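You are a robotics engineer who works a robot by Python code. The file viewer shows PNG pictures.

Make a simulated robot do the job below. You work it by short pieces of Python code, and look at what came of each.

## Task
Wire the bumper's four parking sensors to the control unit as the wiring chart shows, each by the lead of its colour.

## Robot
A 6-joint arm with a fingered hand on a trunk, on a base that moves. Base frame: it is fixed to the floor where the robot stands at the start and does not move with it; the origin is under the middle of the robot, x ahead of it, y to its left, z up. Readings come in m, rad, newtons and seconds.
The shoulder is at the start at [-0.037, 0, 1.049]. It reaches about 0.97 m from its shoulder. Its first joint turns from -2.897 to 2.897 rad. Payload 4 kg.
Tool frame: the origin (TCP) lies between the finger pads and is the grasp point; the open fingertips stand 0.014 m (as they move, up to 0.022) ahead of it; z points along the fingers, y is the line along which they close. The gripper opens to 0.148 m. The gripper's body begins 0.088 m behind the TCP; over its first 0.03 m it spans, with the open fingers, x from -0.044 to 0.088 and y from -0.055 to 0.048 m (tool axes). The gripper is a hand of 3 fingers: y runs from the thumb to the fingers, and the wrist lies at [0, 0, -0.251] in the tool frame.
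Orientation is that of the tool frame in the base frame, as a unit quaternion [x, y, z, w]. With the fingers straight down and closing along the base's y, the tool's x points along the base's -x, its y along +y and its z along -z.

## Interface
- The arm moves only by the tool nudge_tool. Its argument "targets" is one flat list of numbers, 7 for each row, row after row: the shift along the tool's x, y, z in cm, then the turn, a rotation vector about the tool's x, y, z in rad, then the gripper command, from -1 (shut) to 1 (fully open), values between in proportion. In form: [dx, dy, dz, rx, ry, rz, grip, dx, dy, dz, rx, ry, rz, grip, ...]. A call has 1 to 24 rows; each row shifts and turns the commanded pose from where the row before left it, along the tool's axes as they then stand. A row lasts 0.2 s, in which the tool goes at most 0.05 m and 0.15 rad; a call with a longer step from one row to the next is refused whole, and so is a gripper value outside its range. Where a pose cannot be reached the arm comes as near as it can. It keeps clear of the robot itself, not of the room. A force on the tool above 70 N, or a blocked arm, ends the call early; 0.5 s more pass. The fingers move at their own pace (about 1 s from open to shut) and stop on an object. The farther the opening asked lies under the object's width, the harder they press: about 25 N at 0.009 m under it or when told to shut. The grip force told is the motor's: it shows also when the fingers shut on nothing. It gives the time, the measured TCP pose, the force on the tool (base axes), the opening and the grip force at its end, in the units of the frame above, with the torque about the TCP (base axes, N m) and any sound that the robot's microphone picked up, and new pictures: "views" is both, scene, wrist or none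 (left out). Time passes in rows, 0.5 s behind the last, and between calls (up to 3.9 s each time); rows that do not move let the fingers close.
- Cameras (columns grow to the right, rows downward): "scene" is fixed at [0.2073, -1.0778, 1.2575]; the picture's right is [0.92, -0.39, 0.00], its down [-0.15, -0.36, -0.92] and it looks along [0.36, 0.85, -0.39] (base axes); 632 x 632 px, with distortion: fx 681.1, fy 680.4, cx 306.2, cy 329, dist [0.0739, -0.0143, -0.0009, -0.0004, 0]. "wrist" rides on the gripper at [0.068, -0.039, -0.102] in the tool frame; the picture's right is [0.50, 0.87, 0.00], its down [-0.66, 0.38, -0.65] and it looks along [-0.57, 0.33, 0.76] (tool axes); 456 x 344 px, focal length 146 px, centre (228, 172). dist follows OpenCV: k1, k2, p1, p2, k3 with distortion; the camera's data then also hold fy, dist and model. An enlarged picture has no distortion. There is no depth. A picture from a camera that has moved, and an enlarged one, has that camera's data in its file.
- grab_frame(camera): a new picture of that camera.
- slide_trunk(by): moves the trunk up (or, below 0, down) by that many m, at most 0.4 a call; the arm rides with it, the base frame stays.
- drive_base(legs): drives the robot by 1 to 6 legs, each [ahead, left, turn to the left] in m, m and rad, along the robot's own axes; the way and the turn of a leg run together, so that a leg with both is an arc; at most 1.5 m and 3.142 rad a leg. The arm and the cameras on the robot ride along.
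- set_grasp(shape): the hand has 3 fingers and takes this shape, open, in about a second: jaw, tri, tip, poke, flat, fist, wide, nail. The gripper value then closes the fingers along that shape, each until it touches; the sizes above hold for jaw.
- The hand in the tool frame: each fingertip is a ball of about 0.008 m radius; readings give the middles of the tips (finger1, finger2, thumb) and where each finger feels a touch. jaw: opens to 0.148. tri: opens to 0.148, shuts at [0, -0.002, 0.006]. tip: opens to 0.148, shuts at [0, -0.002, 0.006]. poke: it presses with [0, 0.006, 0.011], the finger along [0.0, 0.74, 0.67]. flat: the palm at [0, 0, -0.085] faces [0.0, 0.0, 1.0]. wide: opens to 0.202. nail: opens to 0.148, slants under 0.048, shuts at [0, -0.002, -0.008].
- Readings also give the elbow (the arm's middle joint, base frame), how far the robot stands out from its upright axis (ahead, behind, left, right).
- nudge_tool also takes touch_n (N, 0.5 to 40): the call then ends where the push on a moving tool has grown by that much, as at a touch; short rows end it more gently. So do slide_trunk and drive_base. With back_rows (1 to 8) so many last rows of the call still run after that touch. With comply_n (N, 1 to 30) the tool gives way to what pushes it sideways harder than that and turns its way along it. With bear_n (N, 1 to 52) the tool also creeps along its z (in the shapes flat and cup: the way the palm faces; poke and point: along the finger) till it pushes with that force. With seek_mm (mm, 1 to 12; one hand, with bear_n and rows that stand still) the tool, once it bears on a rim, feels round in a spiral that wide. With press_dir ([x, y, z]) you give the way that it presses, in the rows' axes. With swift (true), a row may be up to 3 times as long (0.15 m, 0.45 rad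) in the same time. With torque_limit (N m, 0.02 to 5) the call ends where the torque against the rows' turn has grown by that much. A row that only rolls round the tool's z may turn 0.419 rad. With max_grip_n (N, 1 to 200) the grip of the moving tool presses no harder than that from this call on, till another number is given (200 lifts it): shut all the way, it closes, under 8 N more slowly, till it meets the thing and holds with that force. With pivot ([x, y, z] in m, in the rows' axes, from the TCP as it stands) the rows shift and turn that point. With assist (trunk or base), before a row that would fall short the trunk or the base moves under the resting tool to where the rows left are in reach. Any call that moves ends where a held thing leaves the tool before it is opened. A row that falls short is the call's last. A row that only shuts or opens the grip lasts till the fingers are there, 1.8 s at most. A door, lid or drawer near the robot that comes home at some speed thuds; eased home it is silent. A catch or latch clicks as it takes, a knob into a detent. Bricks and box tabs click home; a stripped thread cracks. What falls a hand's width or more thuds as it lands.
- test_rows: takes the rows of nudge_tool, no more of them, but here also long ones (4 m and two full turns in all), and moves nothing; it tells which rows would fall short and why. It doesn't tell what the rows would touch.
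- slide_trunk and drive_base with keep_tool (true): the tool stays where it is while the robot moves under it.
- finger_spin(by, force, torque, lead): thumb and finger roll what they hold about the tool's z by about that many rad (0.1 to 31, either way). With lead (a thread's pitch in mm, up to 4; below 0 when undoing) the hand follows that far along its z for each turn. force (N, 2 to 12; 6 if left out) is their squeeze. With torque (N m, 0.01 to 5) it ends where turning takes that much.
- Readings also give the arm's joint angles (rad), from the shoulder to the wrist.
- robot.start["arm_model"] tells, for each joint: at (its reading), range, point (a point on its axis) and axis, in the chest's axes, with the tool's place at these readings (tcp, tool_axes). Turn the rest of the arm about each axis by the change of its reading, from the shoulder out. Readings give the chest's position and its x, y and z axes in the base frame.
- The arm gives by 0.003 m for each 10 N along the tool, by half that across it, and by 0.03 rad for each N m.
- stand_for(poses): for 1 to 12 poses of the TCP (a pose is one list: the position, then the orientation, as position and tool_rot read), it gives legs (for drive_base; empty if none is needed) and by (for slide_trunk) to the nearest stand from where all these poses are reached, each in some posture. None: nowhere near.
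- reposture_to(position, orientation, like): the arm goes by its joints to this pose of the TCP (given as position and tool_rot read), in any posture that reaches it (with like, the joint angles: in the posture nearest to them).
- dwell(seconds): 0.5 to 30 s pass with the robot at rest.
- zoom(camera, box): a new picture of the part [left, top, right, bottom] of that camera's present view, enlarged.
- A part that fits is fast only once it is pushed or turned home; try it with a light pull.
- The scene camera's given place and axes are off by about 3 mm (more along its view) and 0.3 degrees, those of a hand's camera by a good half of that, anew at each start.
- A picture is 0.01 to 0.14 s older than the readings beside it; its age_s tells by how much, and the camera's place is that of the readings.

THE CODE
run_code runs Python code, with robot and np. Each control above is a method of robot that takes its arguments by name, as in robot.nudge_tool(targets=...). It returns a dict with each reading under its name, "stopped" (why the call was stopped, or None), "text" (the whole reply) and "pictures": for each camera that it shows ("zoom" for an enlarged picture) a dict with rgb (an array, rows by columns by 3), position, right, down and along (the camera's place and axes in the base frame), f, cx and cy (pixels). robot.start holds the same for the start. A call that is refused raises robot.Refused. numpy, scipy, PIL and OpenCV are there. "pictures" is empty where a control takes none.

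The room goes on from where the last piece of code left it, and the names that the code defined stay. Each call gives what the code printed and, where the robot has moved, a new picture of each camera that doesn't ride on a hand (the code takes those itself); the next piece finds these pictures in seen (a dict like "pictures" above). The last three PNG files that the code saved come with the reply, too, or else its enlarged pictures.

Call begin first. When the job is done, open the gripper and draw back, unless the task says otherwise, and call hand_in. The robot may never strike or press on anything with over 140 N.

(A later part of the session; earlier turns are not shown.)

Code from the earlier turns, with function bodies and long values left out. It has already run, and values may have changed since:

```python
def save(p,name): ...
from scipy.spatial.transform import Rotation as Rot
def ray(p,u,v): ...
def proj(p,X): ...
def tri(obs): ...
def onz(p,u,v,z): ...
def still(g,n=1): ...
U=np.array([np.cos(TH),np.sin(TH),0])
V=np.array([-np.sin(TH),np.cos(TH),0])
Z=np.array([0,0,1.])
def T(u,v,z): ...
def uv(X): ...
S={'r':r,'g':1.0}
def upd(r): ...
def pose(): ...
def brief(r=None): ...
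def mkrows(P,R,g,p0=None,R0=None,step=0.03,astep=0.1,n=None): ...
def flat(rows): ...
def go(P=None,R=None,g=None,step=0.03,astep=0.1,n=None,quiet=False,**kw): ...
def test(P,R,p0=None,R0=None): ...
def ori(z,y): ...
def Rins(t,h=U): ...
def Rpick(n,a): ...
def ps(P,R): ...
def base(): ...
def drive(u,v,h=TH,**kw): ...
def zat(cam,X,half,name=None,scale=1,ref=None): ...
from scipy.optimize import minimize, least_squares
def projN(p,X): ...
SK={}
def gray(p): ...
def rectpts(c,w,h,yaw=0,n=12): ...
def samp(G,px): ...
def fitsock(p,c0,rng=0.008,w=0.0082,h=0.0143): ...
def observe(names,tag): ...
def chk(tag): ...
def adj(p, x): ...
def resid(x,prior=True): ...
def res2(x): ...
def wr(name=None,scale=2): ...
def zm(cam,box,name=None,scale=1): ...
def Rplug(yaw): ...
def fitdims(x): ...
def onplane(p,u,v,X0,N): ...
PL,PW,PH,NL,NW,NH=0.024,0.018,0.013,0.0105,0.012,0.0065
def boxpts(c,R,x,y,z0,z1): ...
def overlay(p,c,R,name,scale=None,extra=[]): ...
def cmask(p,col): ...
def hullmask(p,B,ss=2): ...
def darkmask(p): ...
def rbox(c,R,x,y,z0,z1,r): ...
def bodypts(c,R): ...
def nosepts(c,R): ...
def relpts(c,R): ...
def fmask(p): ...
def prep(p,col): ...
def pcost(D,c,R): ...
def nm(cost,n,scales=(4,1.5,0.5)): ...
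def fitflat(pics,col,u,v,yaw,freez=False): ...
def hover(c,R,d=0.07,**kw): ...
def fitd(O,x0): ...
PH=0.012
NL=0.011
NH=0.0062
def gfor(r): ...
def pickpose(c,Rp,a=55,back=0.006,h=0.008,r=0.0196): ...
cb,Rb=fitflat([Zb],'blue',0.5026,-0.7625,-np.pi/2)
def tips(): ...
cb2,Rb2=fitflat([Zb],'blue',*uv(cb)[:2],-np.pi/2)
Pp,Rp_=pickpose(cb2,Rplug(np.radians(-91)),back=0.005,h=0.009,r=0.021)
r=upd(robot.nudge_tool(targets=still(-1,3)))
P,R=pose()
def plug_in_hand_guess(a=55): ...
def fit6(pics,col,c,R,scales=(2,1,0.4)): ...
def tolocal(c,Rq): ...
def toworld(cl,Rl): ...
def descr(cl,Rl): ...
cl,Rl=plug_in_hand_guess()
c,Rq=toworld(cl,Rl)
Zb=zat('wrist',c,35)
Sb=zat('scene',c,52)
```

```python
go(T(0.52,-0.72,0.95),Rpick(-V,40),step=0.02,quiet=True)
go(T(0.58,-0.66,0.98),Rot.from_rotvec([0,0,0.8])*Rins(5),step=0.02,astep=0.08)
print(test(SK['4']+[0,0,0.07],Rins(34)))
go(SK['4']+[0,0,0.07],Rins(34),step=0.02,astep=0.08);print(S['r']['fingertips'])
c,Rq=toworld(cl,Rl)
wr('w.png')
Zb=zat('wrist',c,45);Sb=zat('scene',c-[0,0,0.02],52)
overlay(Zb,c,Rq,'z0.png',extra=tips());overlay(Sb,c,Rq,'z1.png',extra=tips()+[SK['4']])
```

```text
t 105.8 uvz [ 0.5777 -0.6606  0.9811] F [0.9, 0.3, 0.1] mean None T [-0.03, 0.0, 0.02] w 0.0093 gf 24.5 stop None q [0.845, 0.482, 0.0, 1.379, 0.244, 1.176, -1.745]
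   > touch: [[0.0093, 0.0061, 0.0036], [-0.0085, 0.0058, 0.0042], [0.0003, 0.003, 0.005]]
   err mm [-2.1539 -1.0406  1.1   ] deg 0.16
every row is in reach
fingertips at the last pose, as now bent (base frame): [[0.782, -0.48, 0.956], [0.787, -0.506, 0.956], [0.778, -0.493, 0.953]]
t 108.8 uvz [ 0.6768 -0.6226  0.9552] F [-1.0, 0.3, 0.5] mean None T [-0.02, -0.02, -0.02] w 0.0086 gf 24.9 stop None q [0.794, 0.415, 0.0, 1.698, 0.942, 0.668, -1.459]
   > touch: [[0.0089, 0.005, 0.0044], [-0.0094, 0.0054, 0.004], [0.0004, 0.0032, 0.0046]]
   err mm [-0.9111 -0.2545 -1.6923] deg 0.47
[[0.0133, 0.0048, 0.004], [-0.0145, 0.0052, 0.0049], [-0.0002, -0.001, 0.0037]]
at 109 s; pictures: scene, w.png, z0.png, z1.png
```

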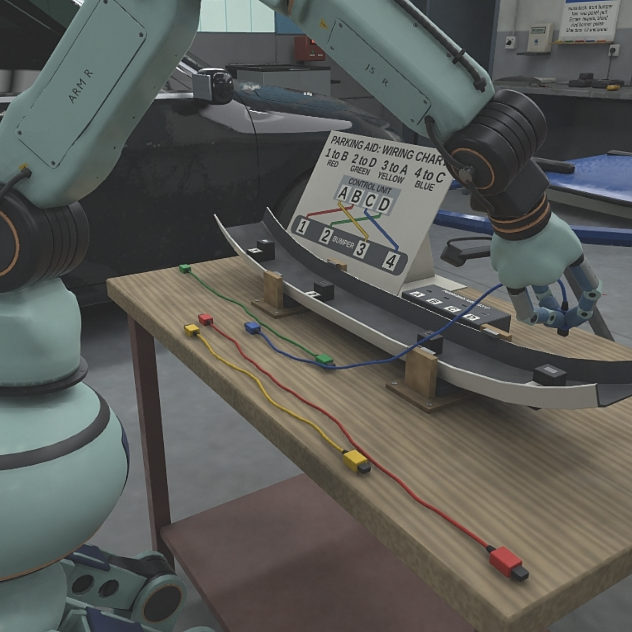

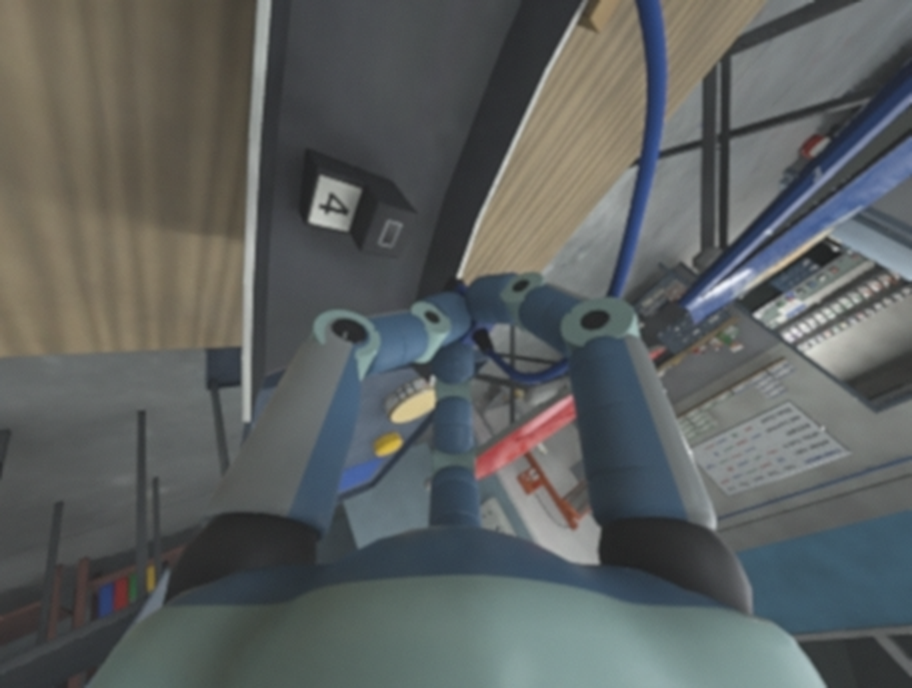

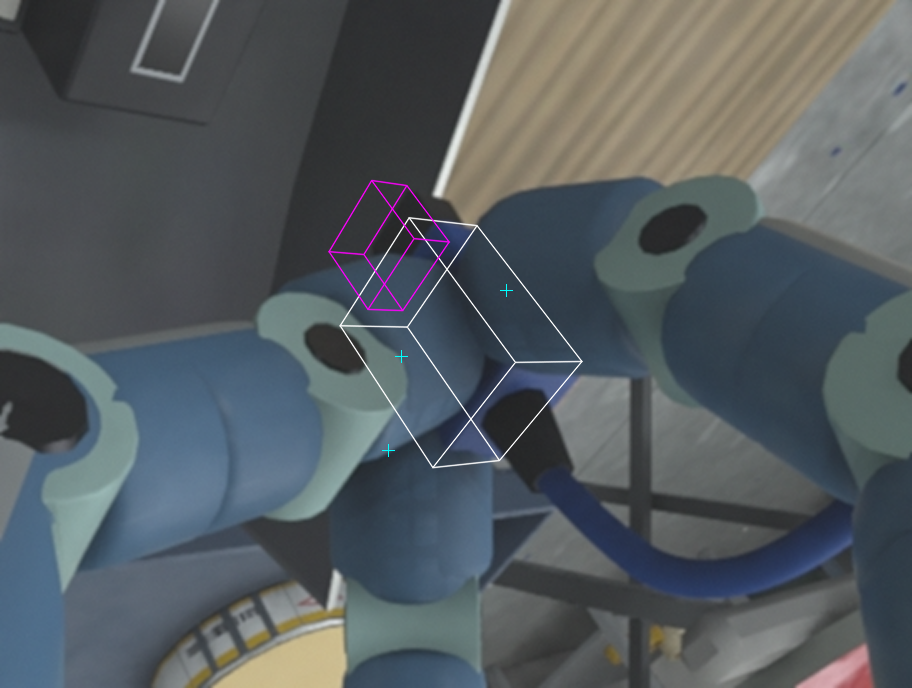

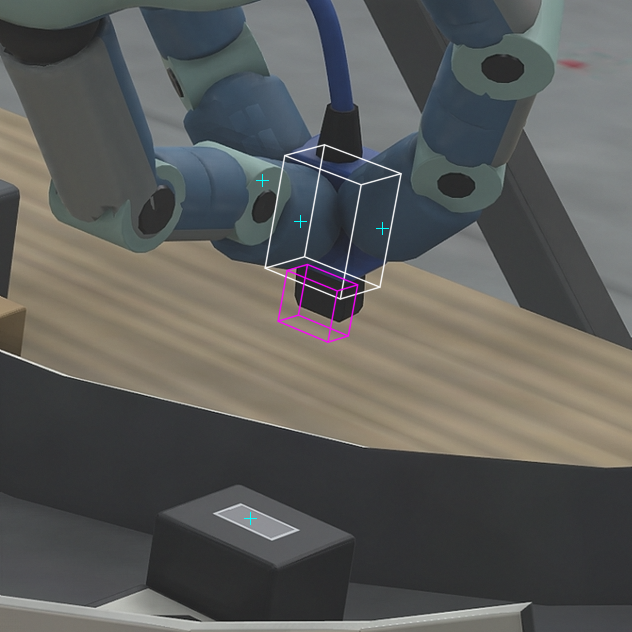

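```python
Zb=zat('wrist',c,29);Sb=zat('scene',c,30)
c2,R2=fit6([Zb,Sb],'blue',c+[0,0,0.003],Rq*Rot.from_rotvec([-0.15,0,0]))
descr(*tolocal(c2,R2));print('nose world',uv(R2.apply([0,0,1])),'x',uv(R2.apply([1,0,0])))
overlay(Zb,c2,R2,'z0.png',extra=tips());overlay(Sb,c2,R2,'z1.png',extra=tips());overlay(Sb,None,R2,'z2.png')
```

```text
cost -0.269
local c [0.0011 0.0082 0.0115] nose [ 0.0001 -0.4452  0.8954] angle from z 26.4 x [0.999  0.0402 0.0198] tip [ 0.0011 -0.002   0.0321]
nose world [ 0.1306  0.0051 -0.9914] x [0.0502 0.9987 0.0117]
at 109 s; pictures: z0.png, z1.png, z2.png
```

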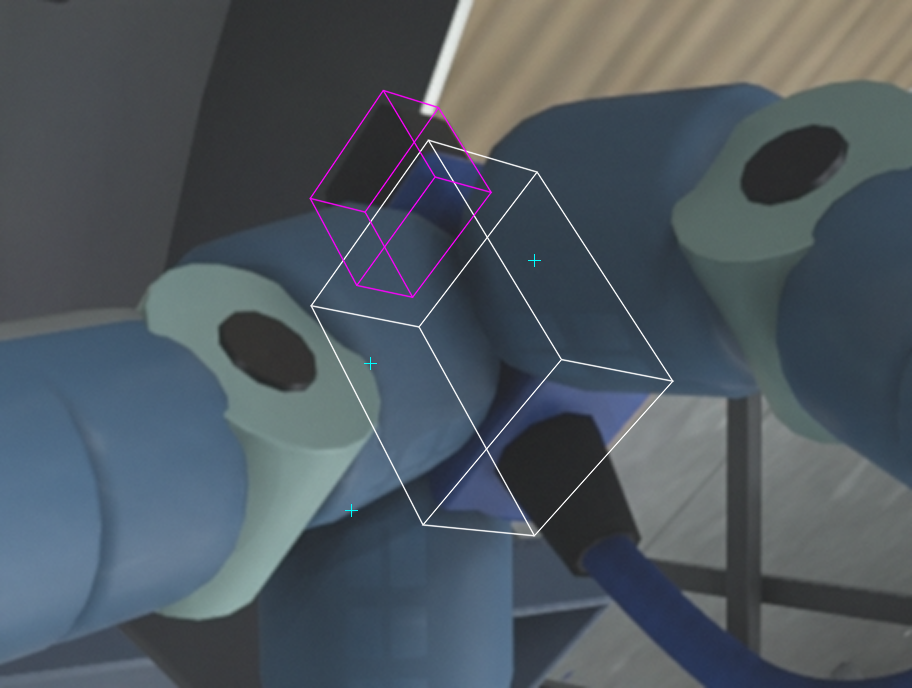

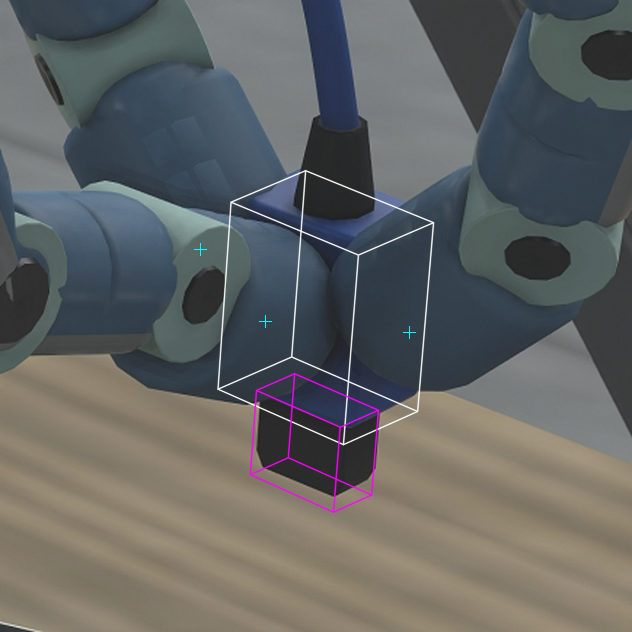

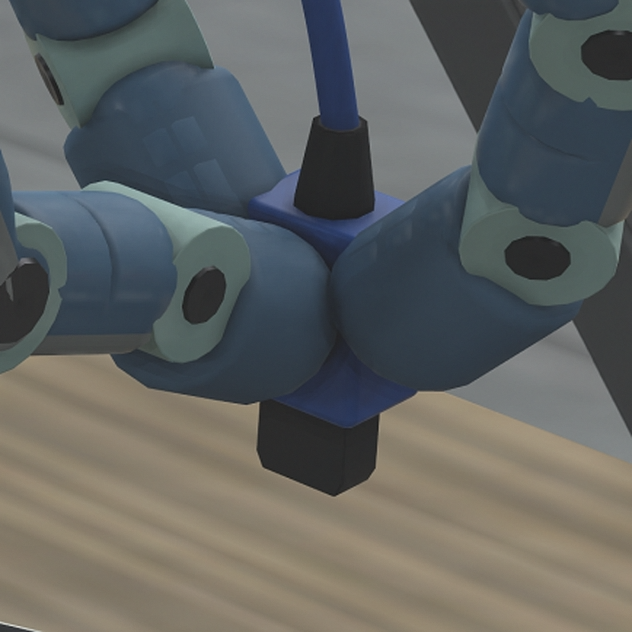

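```python
RELL=0.0100
def mp(k):
    if k=='relend': return np.array([0,0,-PL/2-RELL])
    if k=='relbase': return np.array([0,0,-PL/2])
    t,a,b=k;a={'+':1,'-':-1}[a];b={'+':1,'-':-1}[b]
    if t=='b': return np.array([a*(PW/2-.0004),b*(PH/2-.0004),-PL/2+.0004])
    if t=='f': return np.array([a*(PW/2-.0004),b*(PH/2-.0004),PL/2-.0004])
    if t=='n': return np.array([a*NW/2,b*NH/2,PL/2])
    if t=='t': return np.array([a*(NW/2-.001),b*(NH/2-.0002),PL/2+NL])
def fitpts(O,c,R,rotprior=8,show=True):
    # O: list of (pic,scale,{key:(u,v)},is_scene)
    def mk(x): return c+x[:3]/1000,R*Rot.from_rotvec(np.radians(x[3:6]))
    def f(x):
        cc,RR=mk(x);out=[]
        for p,s,D,sc in O:
            for k,px in D.items():
                X=cc+RR.apply(mp(k))+(x[6:9]/1000 if sc else 0)
                out+=list((proj(p,X)-np.array(px)/s)*((X-p['position'])@p['along'])/p['f']*1000/0.3)
        return np.r_[out,x[:3]/6,x[3:6]/rotprior,x[6:9]/2.5]
    s=least_squares(f,np.zeros(9),loss='soft_l1');cc,RR=mk(s.x)
    if show:
        print('res mm',(s.fun[:-9]*0.3).round(1),'scene off',uv(s.x[6:9]));descr(*tolocal(cc,RR));print('nose world',uv(RR.apply([0,0,1])),'x',uv(RR.apply([1,0,0])))
    return cc,RR,s.x[6:9]/1000
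c3,R3,so=fitpts([(Sb,1,{'b+-':(249,204),'f--':(351,428),'f-+':(417,393),'t--':(335,496),'t+-':(263,467),'t-+':(369,478),'relend':(341,122),'relbase':(335,207)},1),
 (Zb,2,{'relend':(610,556),'t+-':(385,103),'t++':(440,117),'t--':(327,200),'f+-':(428,152),'b-+':(517,519)},0)],c2,R2)
overlay(Zb,c3,R3,'z0.png',extra=[c3+R3.apply(mp('relend'))]);overlay(Sb,c3+so,R3,'z1.png',extra=[c3+so+R3.apply(mp('relend'))])
```

```text
res mm [-1.1 -0.6  0.2  0.1  0.1  0.2  0.   0.1  0.  -0.1 -0.   0.1  0.   0.2  0.  -0.4 -0.5 -0.1 -0.1  0.  -0.2  0.   0.1 -0.6  0.3  0.   1.7  0.6] scene off [0.6685 1.7072 1.098 ]
local c [0.0004 0.009  0.0127] nose [ 0.0075 -0.43    0.9028] angle from z 25.5 x [ 1.     -0.0008 -0.0086] tip [ 0.0006 -0.0009  0.0335]
nose world [ 0.1474  0.0123 -0.989 ] x [0.0003 0.9999 0.0124]
at 109 s; pictures: z0.png, z1.png
```

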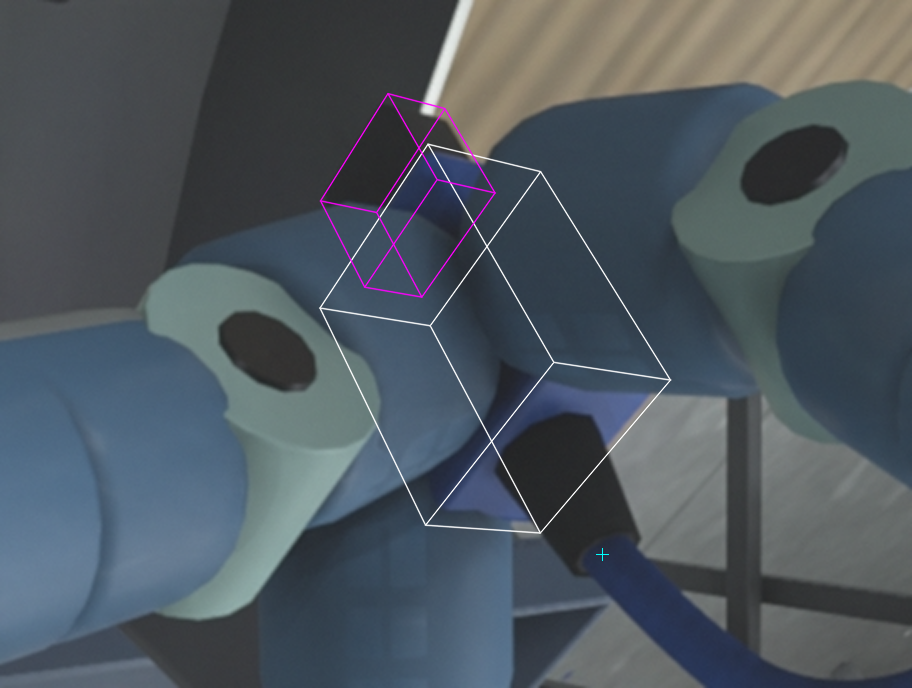

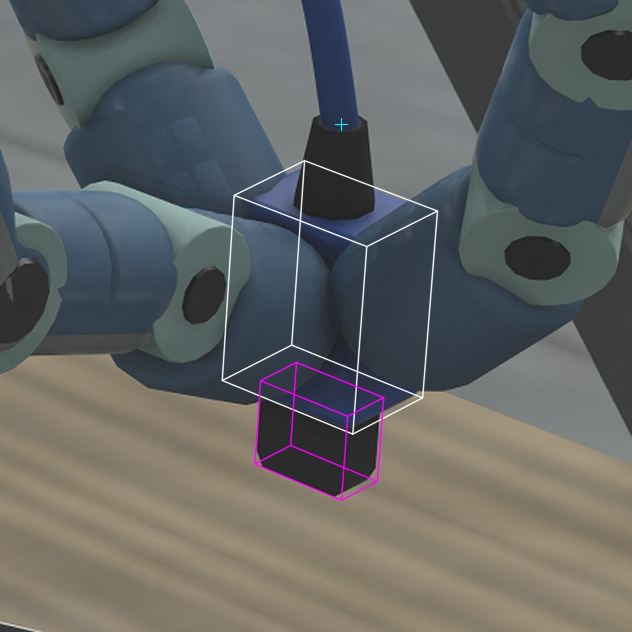

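```python
cl,Rl=tolocal(c3,R3)
RS=Rot.from_rotvec([0,0,np.radians(-0.45)])*ori(-Z,U)
def inspose(X,h):
    R=RS*Rl.inv();tipl=cl+Rl.apply([0,0,PL/2+NL])
    return np.array(X)+[0,0,h]-R.apply(tipl),R
def tipw():
    c,Rq=toworld(cl,Rl);return c+Rq.apply([0,0,PL/2+NL])
def look(n,tag='z',half=30,sh=26):
    c,Rq=toworld(cl,Rl);m=(tipw()+SK[n])/2+[0,0,0.008]
    global Zb,Sb
    Zb=zat('wrist',(c+SK[n])/2,half);Sb=zat('scene',m,sh)
    def bright(p):
        q=dict(p);q['rgb']=(255*(p['rgb']/255.)**0.65).astype(np.uint8);return q
    overlay(bright(Zb),None,Rq,'z0.png',extra=[c+Rq.apply(mp(k)) for k in('t+-','t++','t--','relend')]+[SK[n]]);overlay(bright(Sb),None,Rq,'z1.png',extra=[c+Rq.apply(mp(k)) for k in('t+-','t-+','t--','relend')]+[SK[n]])
    print('tip-socket mm',uv(tipw()-SK[n])*1000)
    for nm_,p in(('wrist',Zb),('scene',Sb)):
        X,s=fitsock(p,SK[n],rng=0.005,w=0.0079,h=0.0138);print(nm_,'socket seen off',uv(X-SK[n])*1000,round(s,1))
go(*inspose(SK['4'],0.025),step=0.01,quiet=True)
go(*inspose(SK['4'],0.012),step=0.004)
look('4')
```

```text
t 110.9 uvz [ 0.6663 -0.6222  0.9277] F [-0.4, -0.2, -0.4] mean None T [-0.02, -0.01, 0.03] w 0.009 gf 24.6 stop None q [0.761, 0.457, 0.0, 1.653, 0.698, 0.675, -1.239]
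   > touch: [[0.0089, 0.0052, 0.0036], [-0.009, 0.0044, 0.0043], [-0.0001, 0.0043, 0.004]]
   err mm [ 2.0233  0.8915 -1.8374] deg 0.4
tip-socket mm [ 2.1657  0.7538 10.1724]
wrist socket seen off [-0.5226 -1.361   0.    ] 76.8
scene socket seen off [-0.1581 -1.468   0.    ] 59.6
at 111 s; pictures: scene, z0.png, z1.png
```

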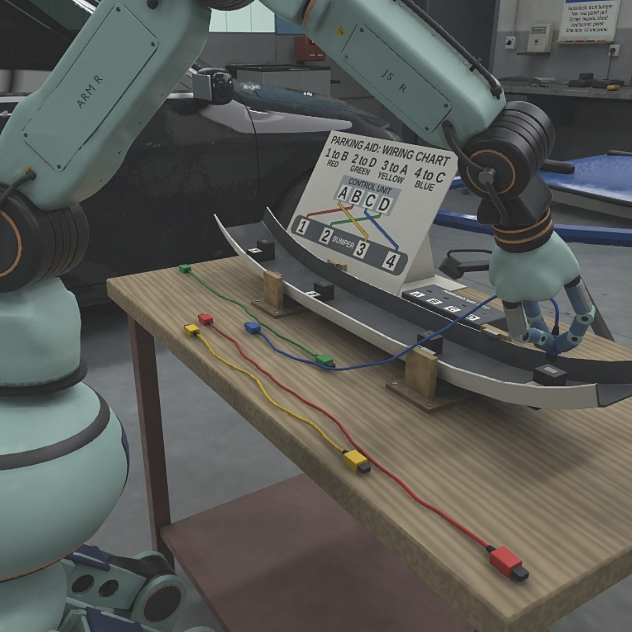

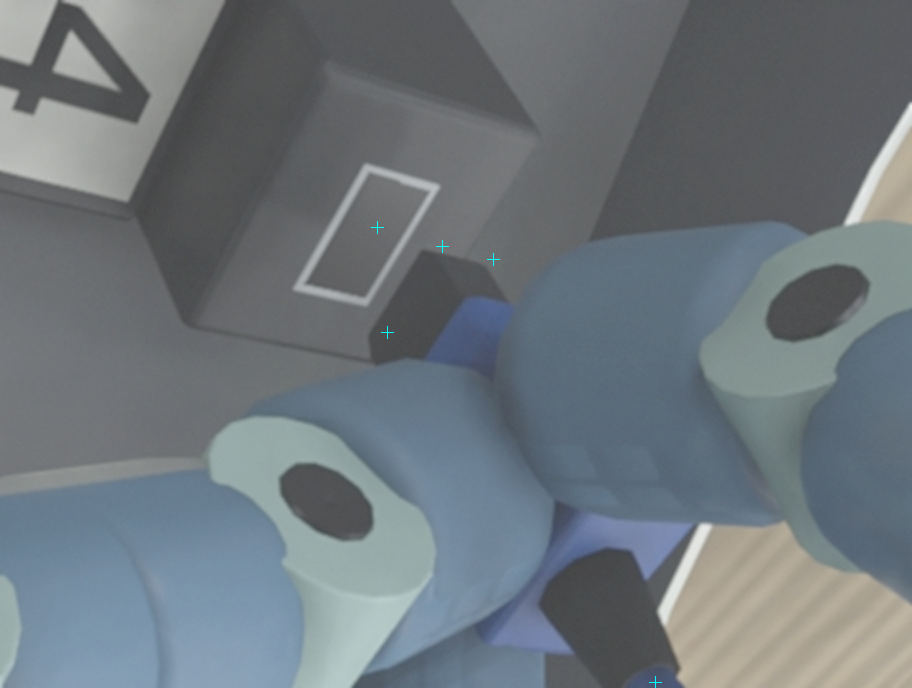

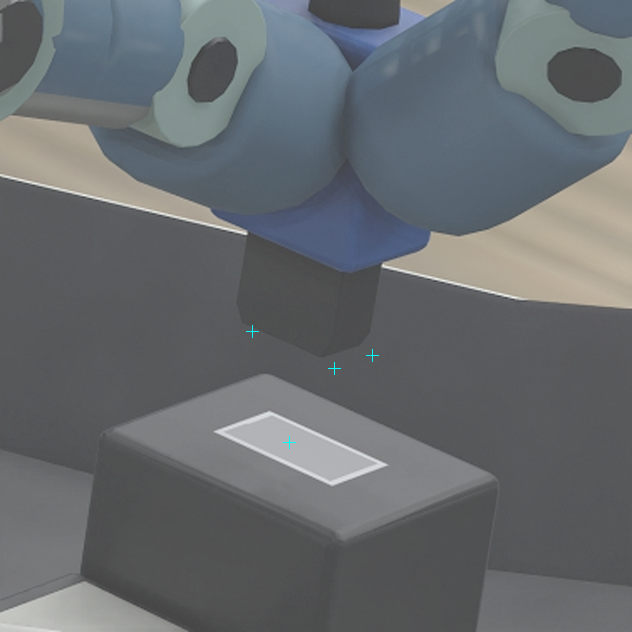

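```python
c,Rq=toworld(cl,Rl)
c3,R3,so=fitpts([(Sb,1,{'f--':(350,272),'f-+':(427,246),'t--':(322,357),'t+-':(243,323),'t-+':(362,344),'f+-':(212,214)},1),
 (Zb,2,{'t+-':(425,251),'t++':(480,263),'t--':(370,338),'f+-':(468,298),'b--':(482,640)},0)],c,Rq,rotprior=3)
cl,Rl=tolocal(c3,R3)
X4=SK['4']+T(-0.0005,-0.0014,0)
def settle(P,R,tol=0.0006,n=4):
    for i in range(n):
        go(P,R,step=0.004,quiet=True)
        if np.linalg.norm((pose()[0]-P)[:2])<tol: break
    print('settle',i,uv(pose()[0]-P)*1000,np.degrees((pose()[1]*R.inv()).magnitude()).round(2))
settle(*inspose(X4,0.004))
look('4')
```

```text
res mm [ 0.1 -0.1 -0.1  0.1  0.2  0.1 -0.   0.   0.   0.1 -0.2 -0.1 -0.  -0.  -0.4  0.   0.2 -0.   0.4 -0.3 -0.1  0.3] scene off [-0.0847  2.5504  1.95  ]
local c [-0.0006  0.0083  0.0137] nose [-0.0213 -0.44    0.8977] angle from z 26.1 x [ 0.9998 -0.0111  0.0183] tip [-0.001  -0.0018  0.0344]
nose world [-0.0109 -0.0229 -0.9997] x [ 0.0061  0.9997 -0.023 ]
settle 0 [ 0.3296 -0.0682 -1.2518] 0.5
tip-socket mm [-0.2027 -1.7635  2.7405]
wrist socket seen off [-3.1546 -0.6482  0.    ] 25.9
scene socket seen off [-0.1617 -1.4473  0.    ] 47.8
at 112 s; pictures: scene, z0.png, z1.png
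```

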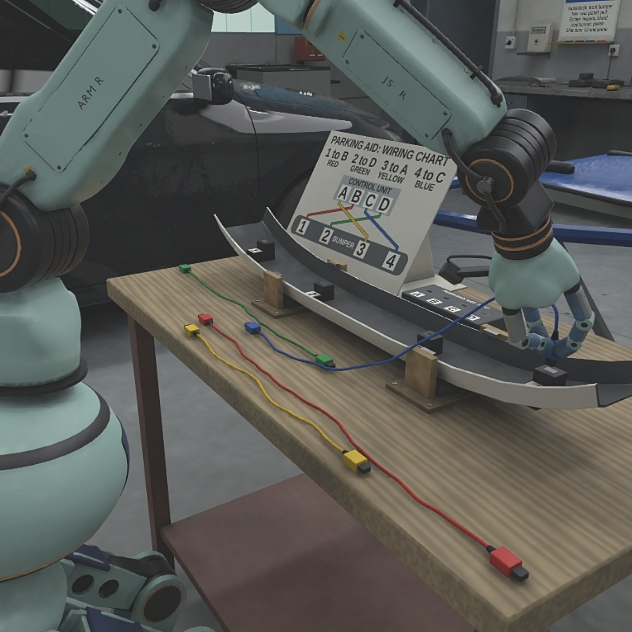

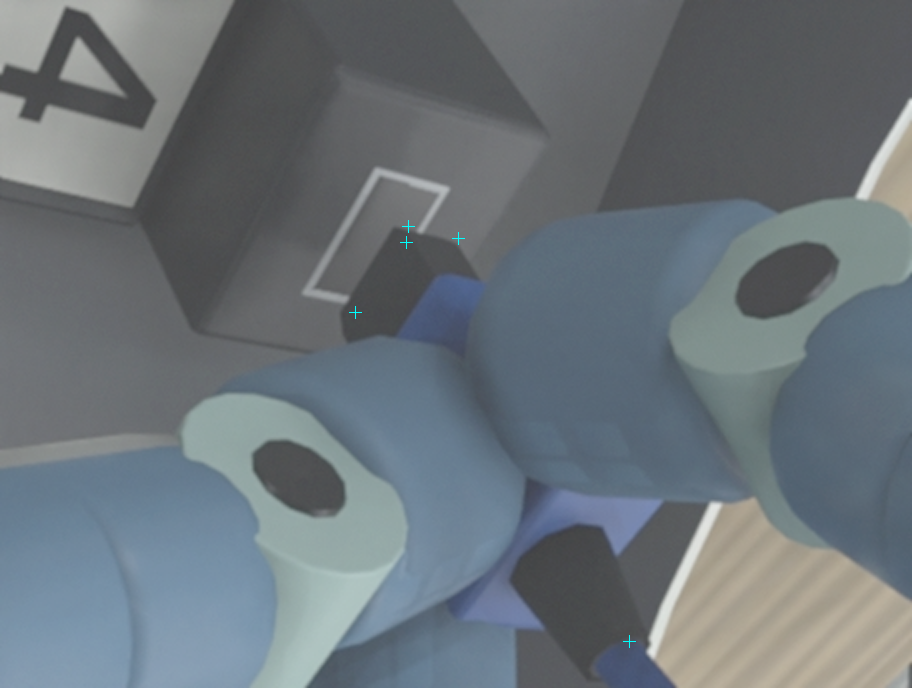

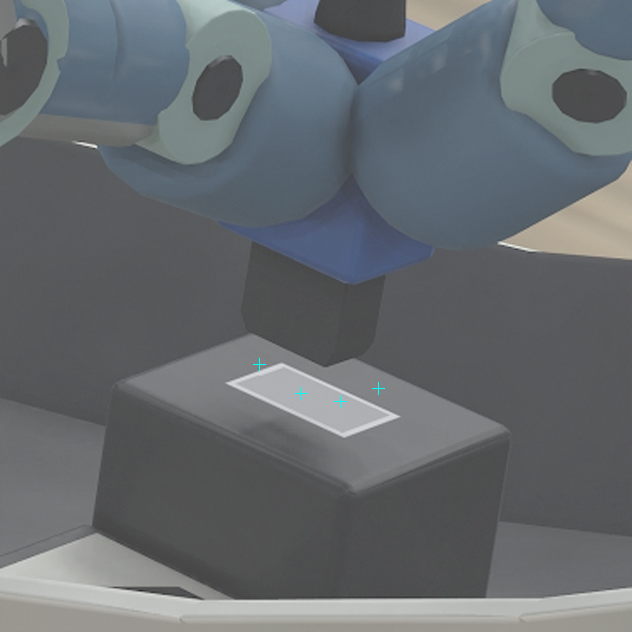

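```python
upd(robot.dwell(seconds=1));brief();look('4')
```

```text
t 112.8 uvz [ 0.664  -0.6236  0.9215] F [-0.2, 0.3, -0.9] mean [-0.15, -0.15, -0.51] T [0.02, 0.03, -0.03] w 0.009 gf 24.8 stop None q [0.771, 0.466, 0.0, 1.656, 0.733, 0.681, -1.276]
   > touch: [[0.0097, 0.0046, 0.0038], [-0.009, 0.0053, 0.0046], [0.0, 0.0036, 0.0044]]
tip-socket mm [-0.2585 -1.7927  2.9225]
wrist socket seen off [-3.1358 -0.7187  0.    ] 20.7
scene socket seen off [-0.1772 -1.4525  0.    ] 51.6
at 113 s; pictures: scene, z0.png, z1.png
```

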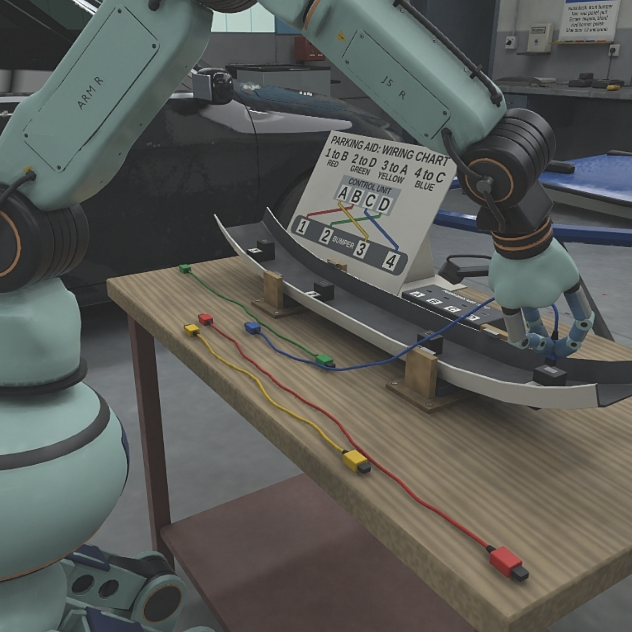

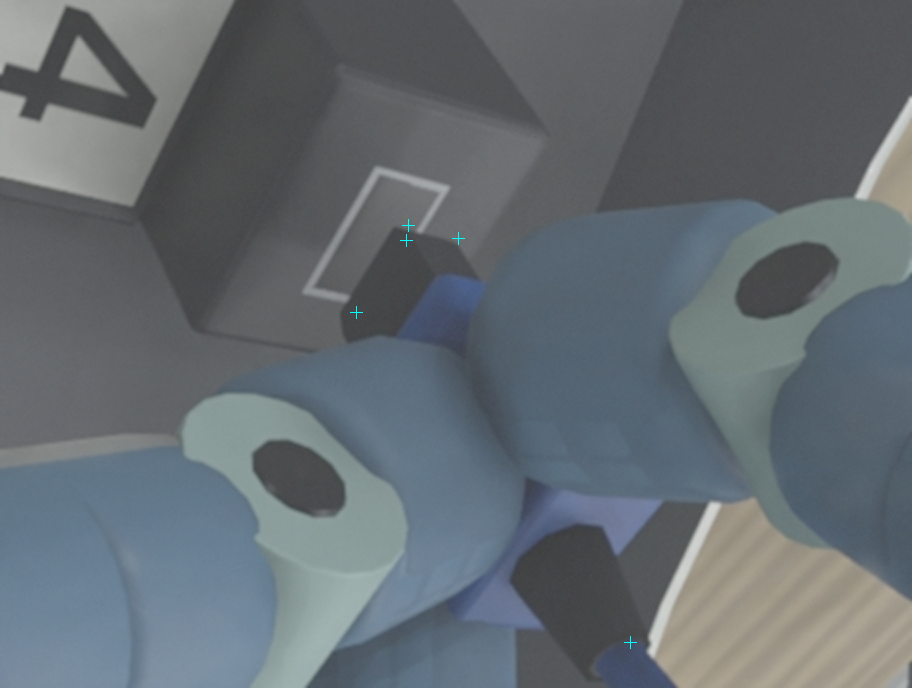

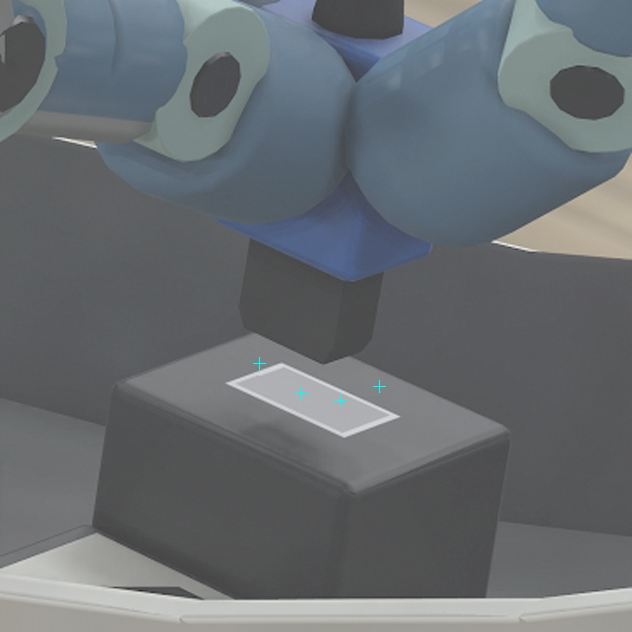

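```python
def anchor(p,n,X=None):
    if X is None: X,s=fitsock(p,SK[n],rng=0.006,w=0.0079,h=0.0138)
    q=dict(p);q['position']=np.array(p['position'])+(SK[n]-X);return q
def relfit(n,DS,DW,rot=False):
    c,Rq=toworld(cl,Rl);ps_=[(anchor(Sb,n),1,DS),(anchor(Zb,n),2,DW)]
    t0=c+Rq.apply([0,0,PL/2+NL])
    def f(x):
        RR=Rot.from_rotvec(np.radians(x[3:]))*Rq;out=[]
        for p,s,D in ps_:
            for k,px in D.items():
                X=t0+x[:3]/1000+RR.apply(mp(k)-[0,0,PL/2+NL])
                out+=list((proj(p,X)-np.array(px)/s)*((X-p['position'])@p['along'])/p['f']*1000/0.3)
        return np.r_[out,x[:3]/5,x[3:]/(5 if rot else 0.01)]
    s=least_squares(f,np.zeros(6),loss='soft_l1');d=t0+s.x[:3]/1000-SK[n];RR=Rot.from_rotvec(np.radians(s.x[3:]))*Rq
    print('res',(s.fun[:-6]*0.3).round(1));print('tip rel socket mm',uv(d)*1000,'nose',uv(RR.apply([0,0,1])),'x',uv(RR.apply([1,0,0])));return d,RR
d,RR=relfit('4',{'t--':(324,364),'t+-':(245,328),'t-+':(364,351),'f--':(352,281),'f-+':(429,253)},{'t+-':(395,227),'t++':(450,239),'t--':(341,313),'f+-':(440,275)})
```

```text
res [ 0.2  0.  -0.1 -0.   0.  -0.   0.1 -0.1 -0.1  0.1 -0.  -0.1 -0.3  0.  -0.   0.3  0.3 -0.3]
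tip rel socket mm [-1.741   0.8635  6.8713] nose [-0.0022 -0.0075 -1.    ] x [ 0.0069  0.9999 -0.0076]
at 113 s; pictures: none, as the robot has not moved
```

```python
def rel(du,dv,dz,n=1,g=None,quiet=False,**kw):
    P,R=pose();d=R.inv().apply(T(du,dv,dz))/10/n
    if g is not None:S['g']=g
    r=upd(robot.nudge_tool(targets=flat([list(d)+[0,0,0,S['g']]]*n),**kw))
    if not quiet: brief(r);print('   moved mm',uv(pose()[0]-P)*1000)
    return r
rel(1.7,-0.9,-3,2)
rel(0,0,-8,10,touch_n=3)
look('4')
```

```text
t 113.4 uvz [ 0.6649 -0.6249  0.9186] F [0.2, 0.6, 0.0] mean None T [0.0, -0.03, 0.01] w 0.0091 gf 24.8 stop None q [0.773, 0.475, 0.0, 1.655, 0.738, 0.677, -1.281]
   > touch: [[0.0091, 0.0044, 0.0045], [-0.0081, 0.0046, 0.004], [-0.0001, 0.0042, 0.0041]]
   moved mm [ 0.8901 -1.2759 -2.9   ]
t 115.8 uvz [ 0.6637 -0.6245  0.9159] F [0.2, -0.4, 0.6] mean None T [0.0, 0.01, 0.04] w 0.0091 gf 24.2 stop stopped in row 9: the force on the tool changed by as much as was asked; the commanded pose now lies on the row's line, as far along as the tool got q [0.773, 0.48, 0.0, 1.658, 0.749, 0.674, -1.29]
   > touch: [[0.0089, 0.0052, 0.0037], [-0.0092, 0.0046, 0.0037], [0.0001, 0.004, 0.0038]]
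   > stopped in row 9: the force on the tool changed by as much as was asked; the commanded pose now lies on the row's line, as far along as the tool got
   moved mm [-1.2448  0.4249 -2.7   ]
tip-socket mm [-0.6541 -2.5052 -2.6977]
wrist socket seen off [-2.2192  4.8395  0.    ] -0.6
scene socket seen off [-0.1958 -4.8895  0.    ] 0.1
at 116 s; pictures: scene, z0.png, z1.png
```

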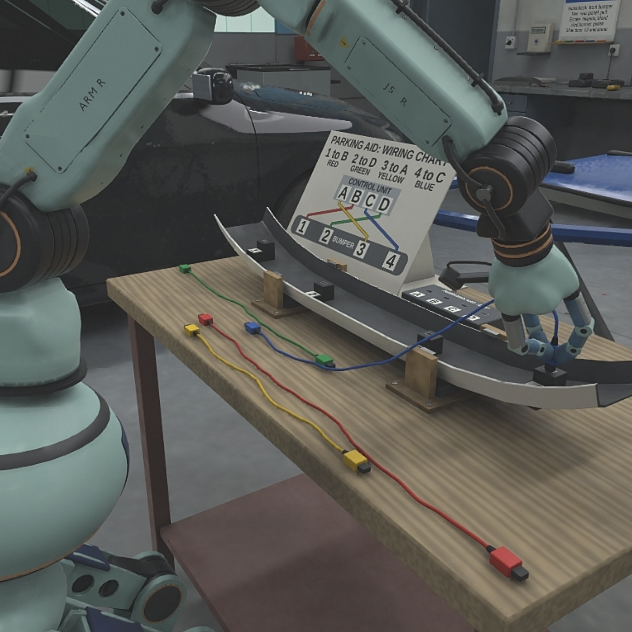

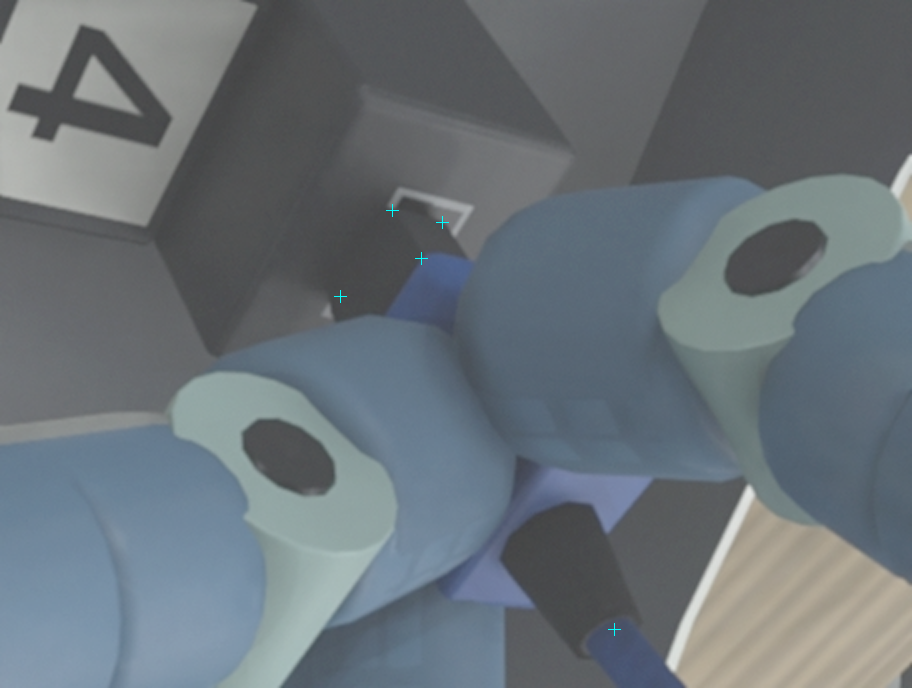

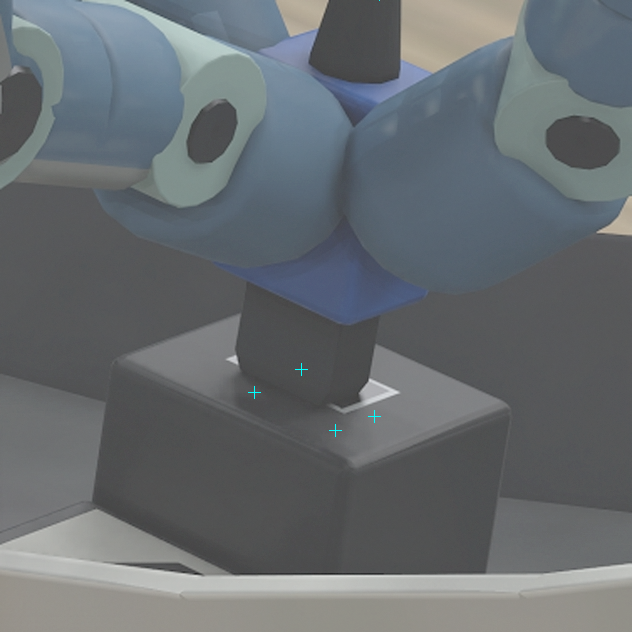

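```python
rel(2.0,-0.3,2,2)
rel(0,0,-7,10,touch_n=4)
look('4')
```

```text
t 116.4 uvz [ 0.6652 -0.6252  0.9155] F [-0.1, 0.1, -0.5] mean None T [0.03, 0.01, -0.03] w 0.0091 gf 25.6 stop None q [0.77, 0.482, 0.0, 1.649, 0.742, 0.677, -1.281]
   > touch: [[0.0088, 0.0046, 0.0034], [-0.009, 0.0048, 0.0032], [0.0001, 0.0036, 0.0037]]
   moved mm [ 1.4875 -0.7728 -0.4   ]
t 119.0 uvz [ 0.6672 -0.6247  0.9124] F [0.4, -0.1, 1.1] mean None T [-0.01, -0.01, -0.02] w 0.009 gf 24.5 stop stopped in row 10: the force on the tool changed by as much as was asked; the commanded pose now lies on the row's line, as far along as the tool got q [0.77, 0.489, 0.0, 1.653, 0.752, 0.67, -1.293]
   > touch: [[0.0084, 0.0049, 0.0042], [-0.0087, 0.0047, 0.0046], [0.0003, 0.0048, 0.004]]
   > stopped in row 10: the force on the tool changed by as much as was asked; the commanded pose now lies on the row's line, as far along as the tool got
   moved mm [ 2.0284  0.5529 -3.1   ]
tip-socket mm [ 2.9975 -2.7944 -6.1385]
wrist socket seen off [-2.4924 -1.7963  0.    ] 2.2
scene socket seen off [-0.1924 -1.4674  0.    ] 6.2
at 119 s; pictures: scene, z0.png, z1.png
```

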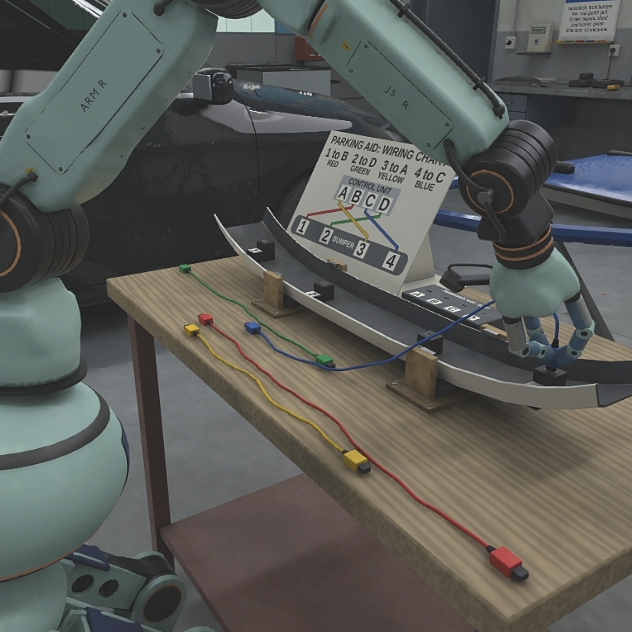

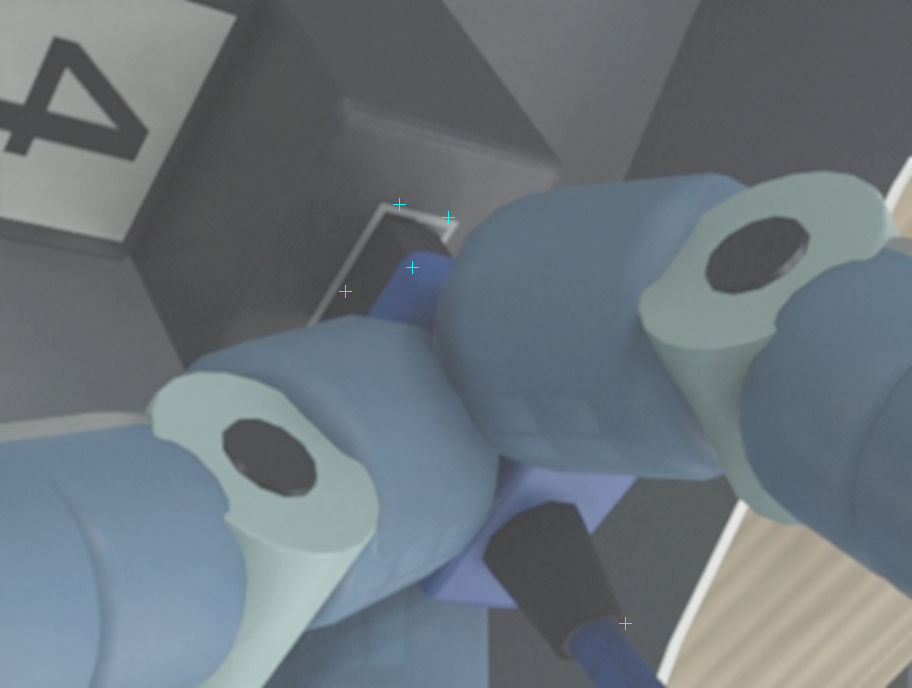

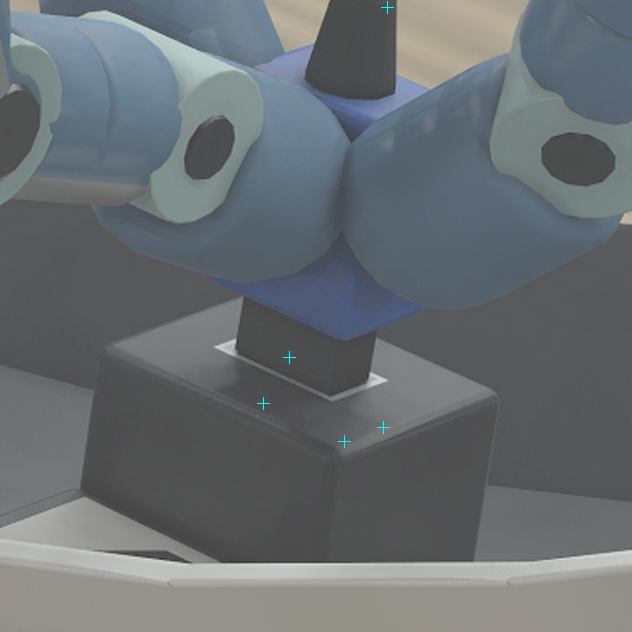

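```python
rel(0,0,-13,16,touch_n=15)
print(S['r']['fingertips'])
look('4')
```

```text
t 122.4 uvz [ 0.6649 -0.6258  0.9028] F [-2.6, 1.5, 11.2] mean None T [0.01, -0.09, 0.04] w 0.009 gf 24.7 stop None q [0.77, 0.501, 0.0, 1.662, 0.778, 0.651, -1.323]
   > touch: [[0.0095, 0.0054, 0.0058], [-0.0082, 0.0054, 0.0029], [0.0, 0.0053, 0.0044]]
   > heard: snap
   moved mm [-2.3305 -1.1085 -9.6   ]
[[0.0133, 0.0048, 0.004], [-0.0145, 0.0052, 0.0049], [-0.0002, -0.0002, 0.0017]]
tip-socket mm [  0.706   -3.9553 -15.7207]
wrist socket seen off [ 2.3748 -4.5465  0.    ] -2.6
scene socket seen off [0.044  4.8117 0.    ] -0.4
at 122 s; pictures: scene, z0.png, z1.png
```

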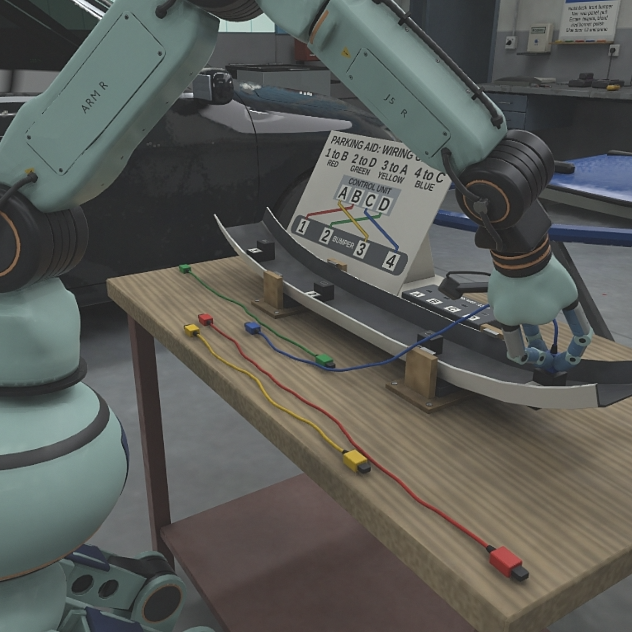

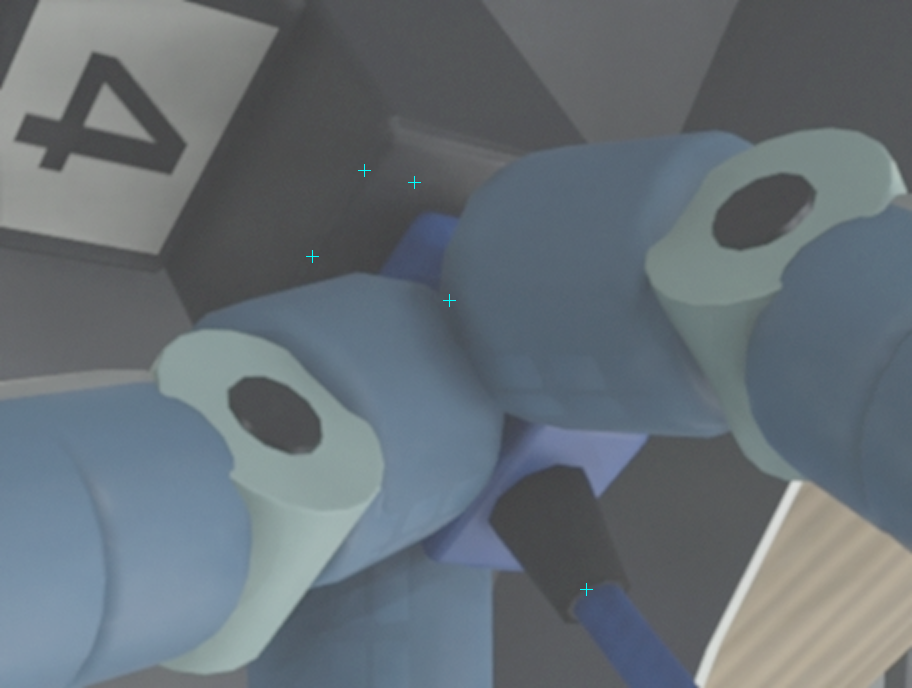

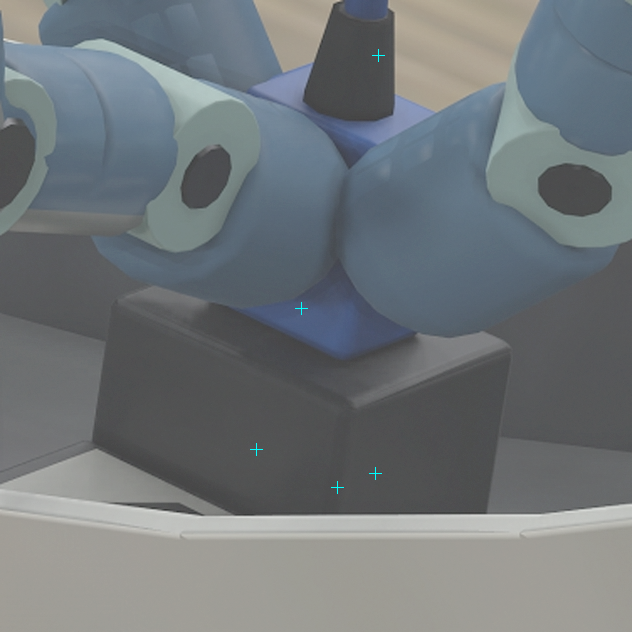

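```python
def meanF():
    r=upd(robot.dwell(seconds=0.6));return uv(r['mean force'])
rel(0.4,-0.2,2.2,2,quiet=True);print(meanF(),uv(pose()[0]))
for i in range(4):
    rel(0,0,0.6,1,quiet=True);F=meanF();print(F,uv(pose()[0]),[l for l in S['r']['text'].split('\n') if 'heard' in l])
    if F[2]<-2.5:break
rel(0,0,-0.8,1,quiet=True)
rel(0,0,0,2,g=gfor(0.027))
zat('scene',SK['4']+[0,0,0.03],52,'z0.png')
rel(-15,0,45,8,touch_n=6)
zat('scene',SK['4']+[0,0,0.04],70,'z1.png');wr('w.png')
```

```text
[0.6367 0.7804 4.92  ] [ 0.6648 -0.6257  0.9032]
[0.1287 0.7795 5.53  ] [ 0.6648 -0.6258  0.9032] []
[0.3791 0.5318 2.89  ] [ 0.6649 -0.6257  0.9033] []
[-1.0411  0.998   3.31  ] [ 0.6644 -0.6248  0.905 ] []
[-1.1658  1.6094  3.2   ] [ 0.6644 -0.6248  0.905 ] []
t 129.6 uvz [ 0.6663 -0.6254  0.9037] F [-0.4, 0.8, 0.7] mean [-0.6, 0.6, 1.25] T [-0.02, 0.01, -0.03] w 0.0391 gf 0.1 stop None q [0.768, 0.503, 0.0, 1.658, 0.766, 0.656, -1.312]
   moved mm [ 1.9164 -0.6461 -1.3   ]
t 131.9 uvz [ 0.6508 -0.6245  0.9485] F [0.5, -0.3, 0.0] mean None T [-0.01, -0.02, 0.02] w 0.0391 gf 0.2 stop None q [0.799, 0.415, 0.0, 1.663, 0.71, 0.733, -1.258]
   moved mm [-15.5755   0.9461  44.8   ]
at 132 s; pictures: scene, z0.png, z1.png, w.png
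```

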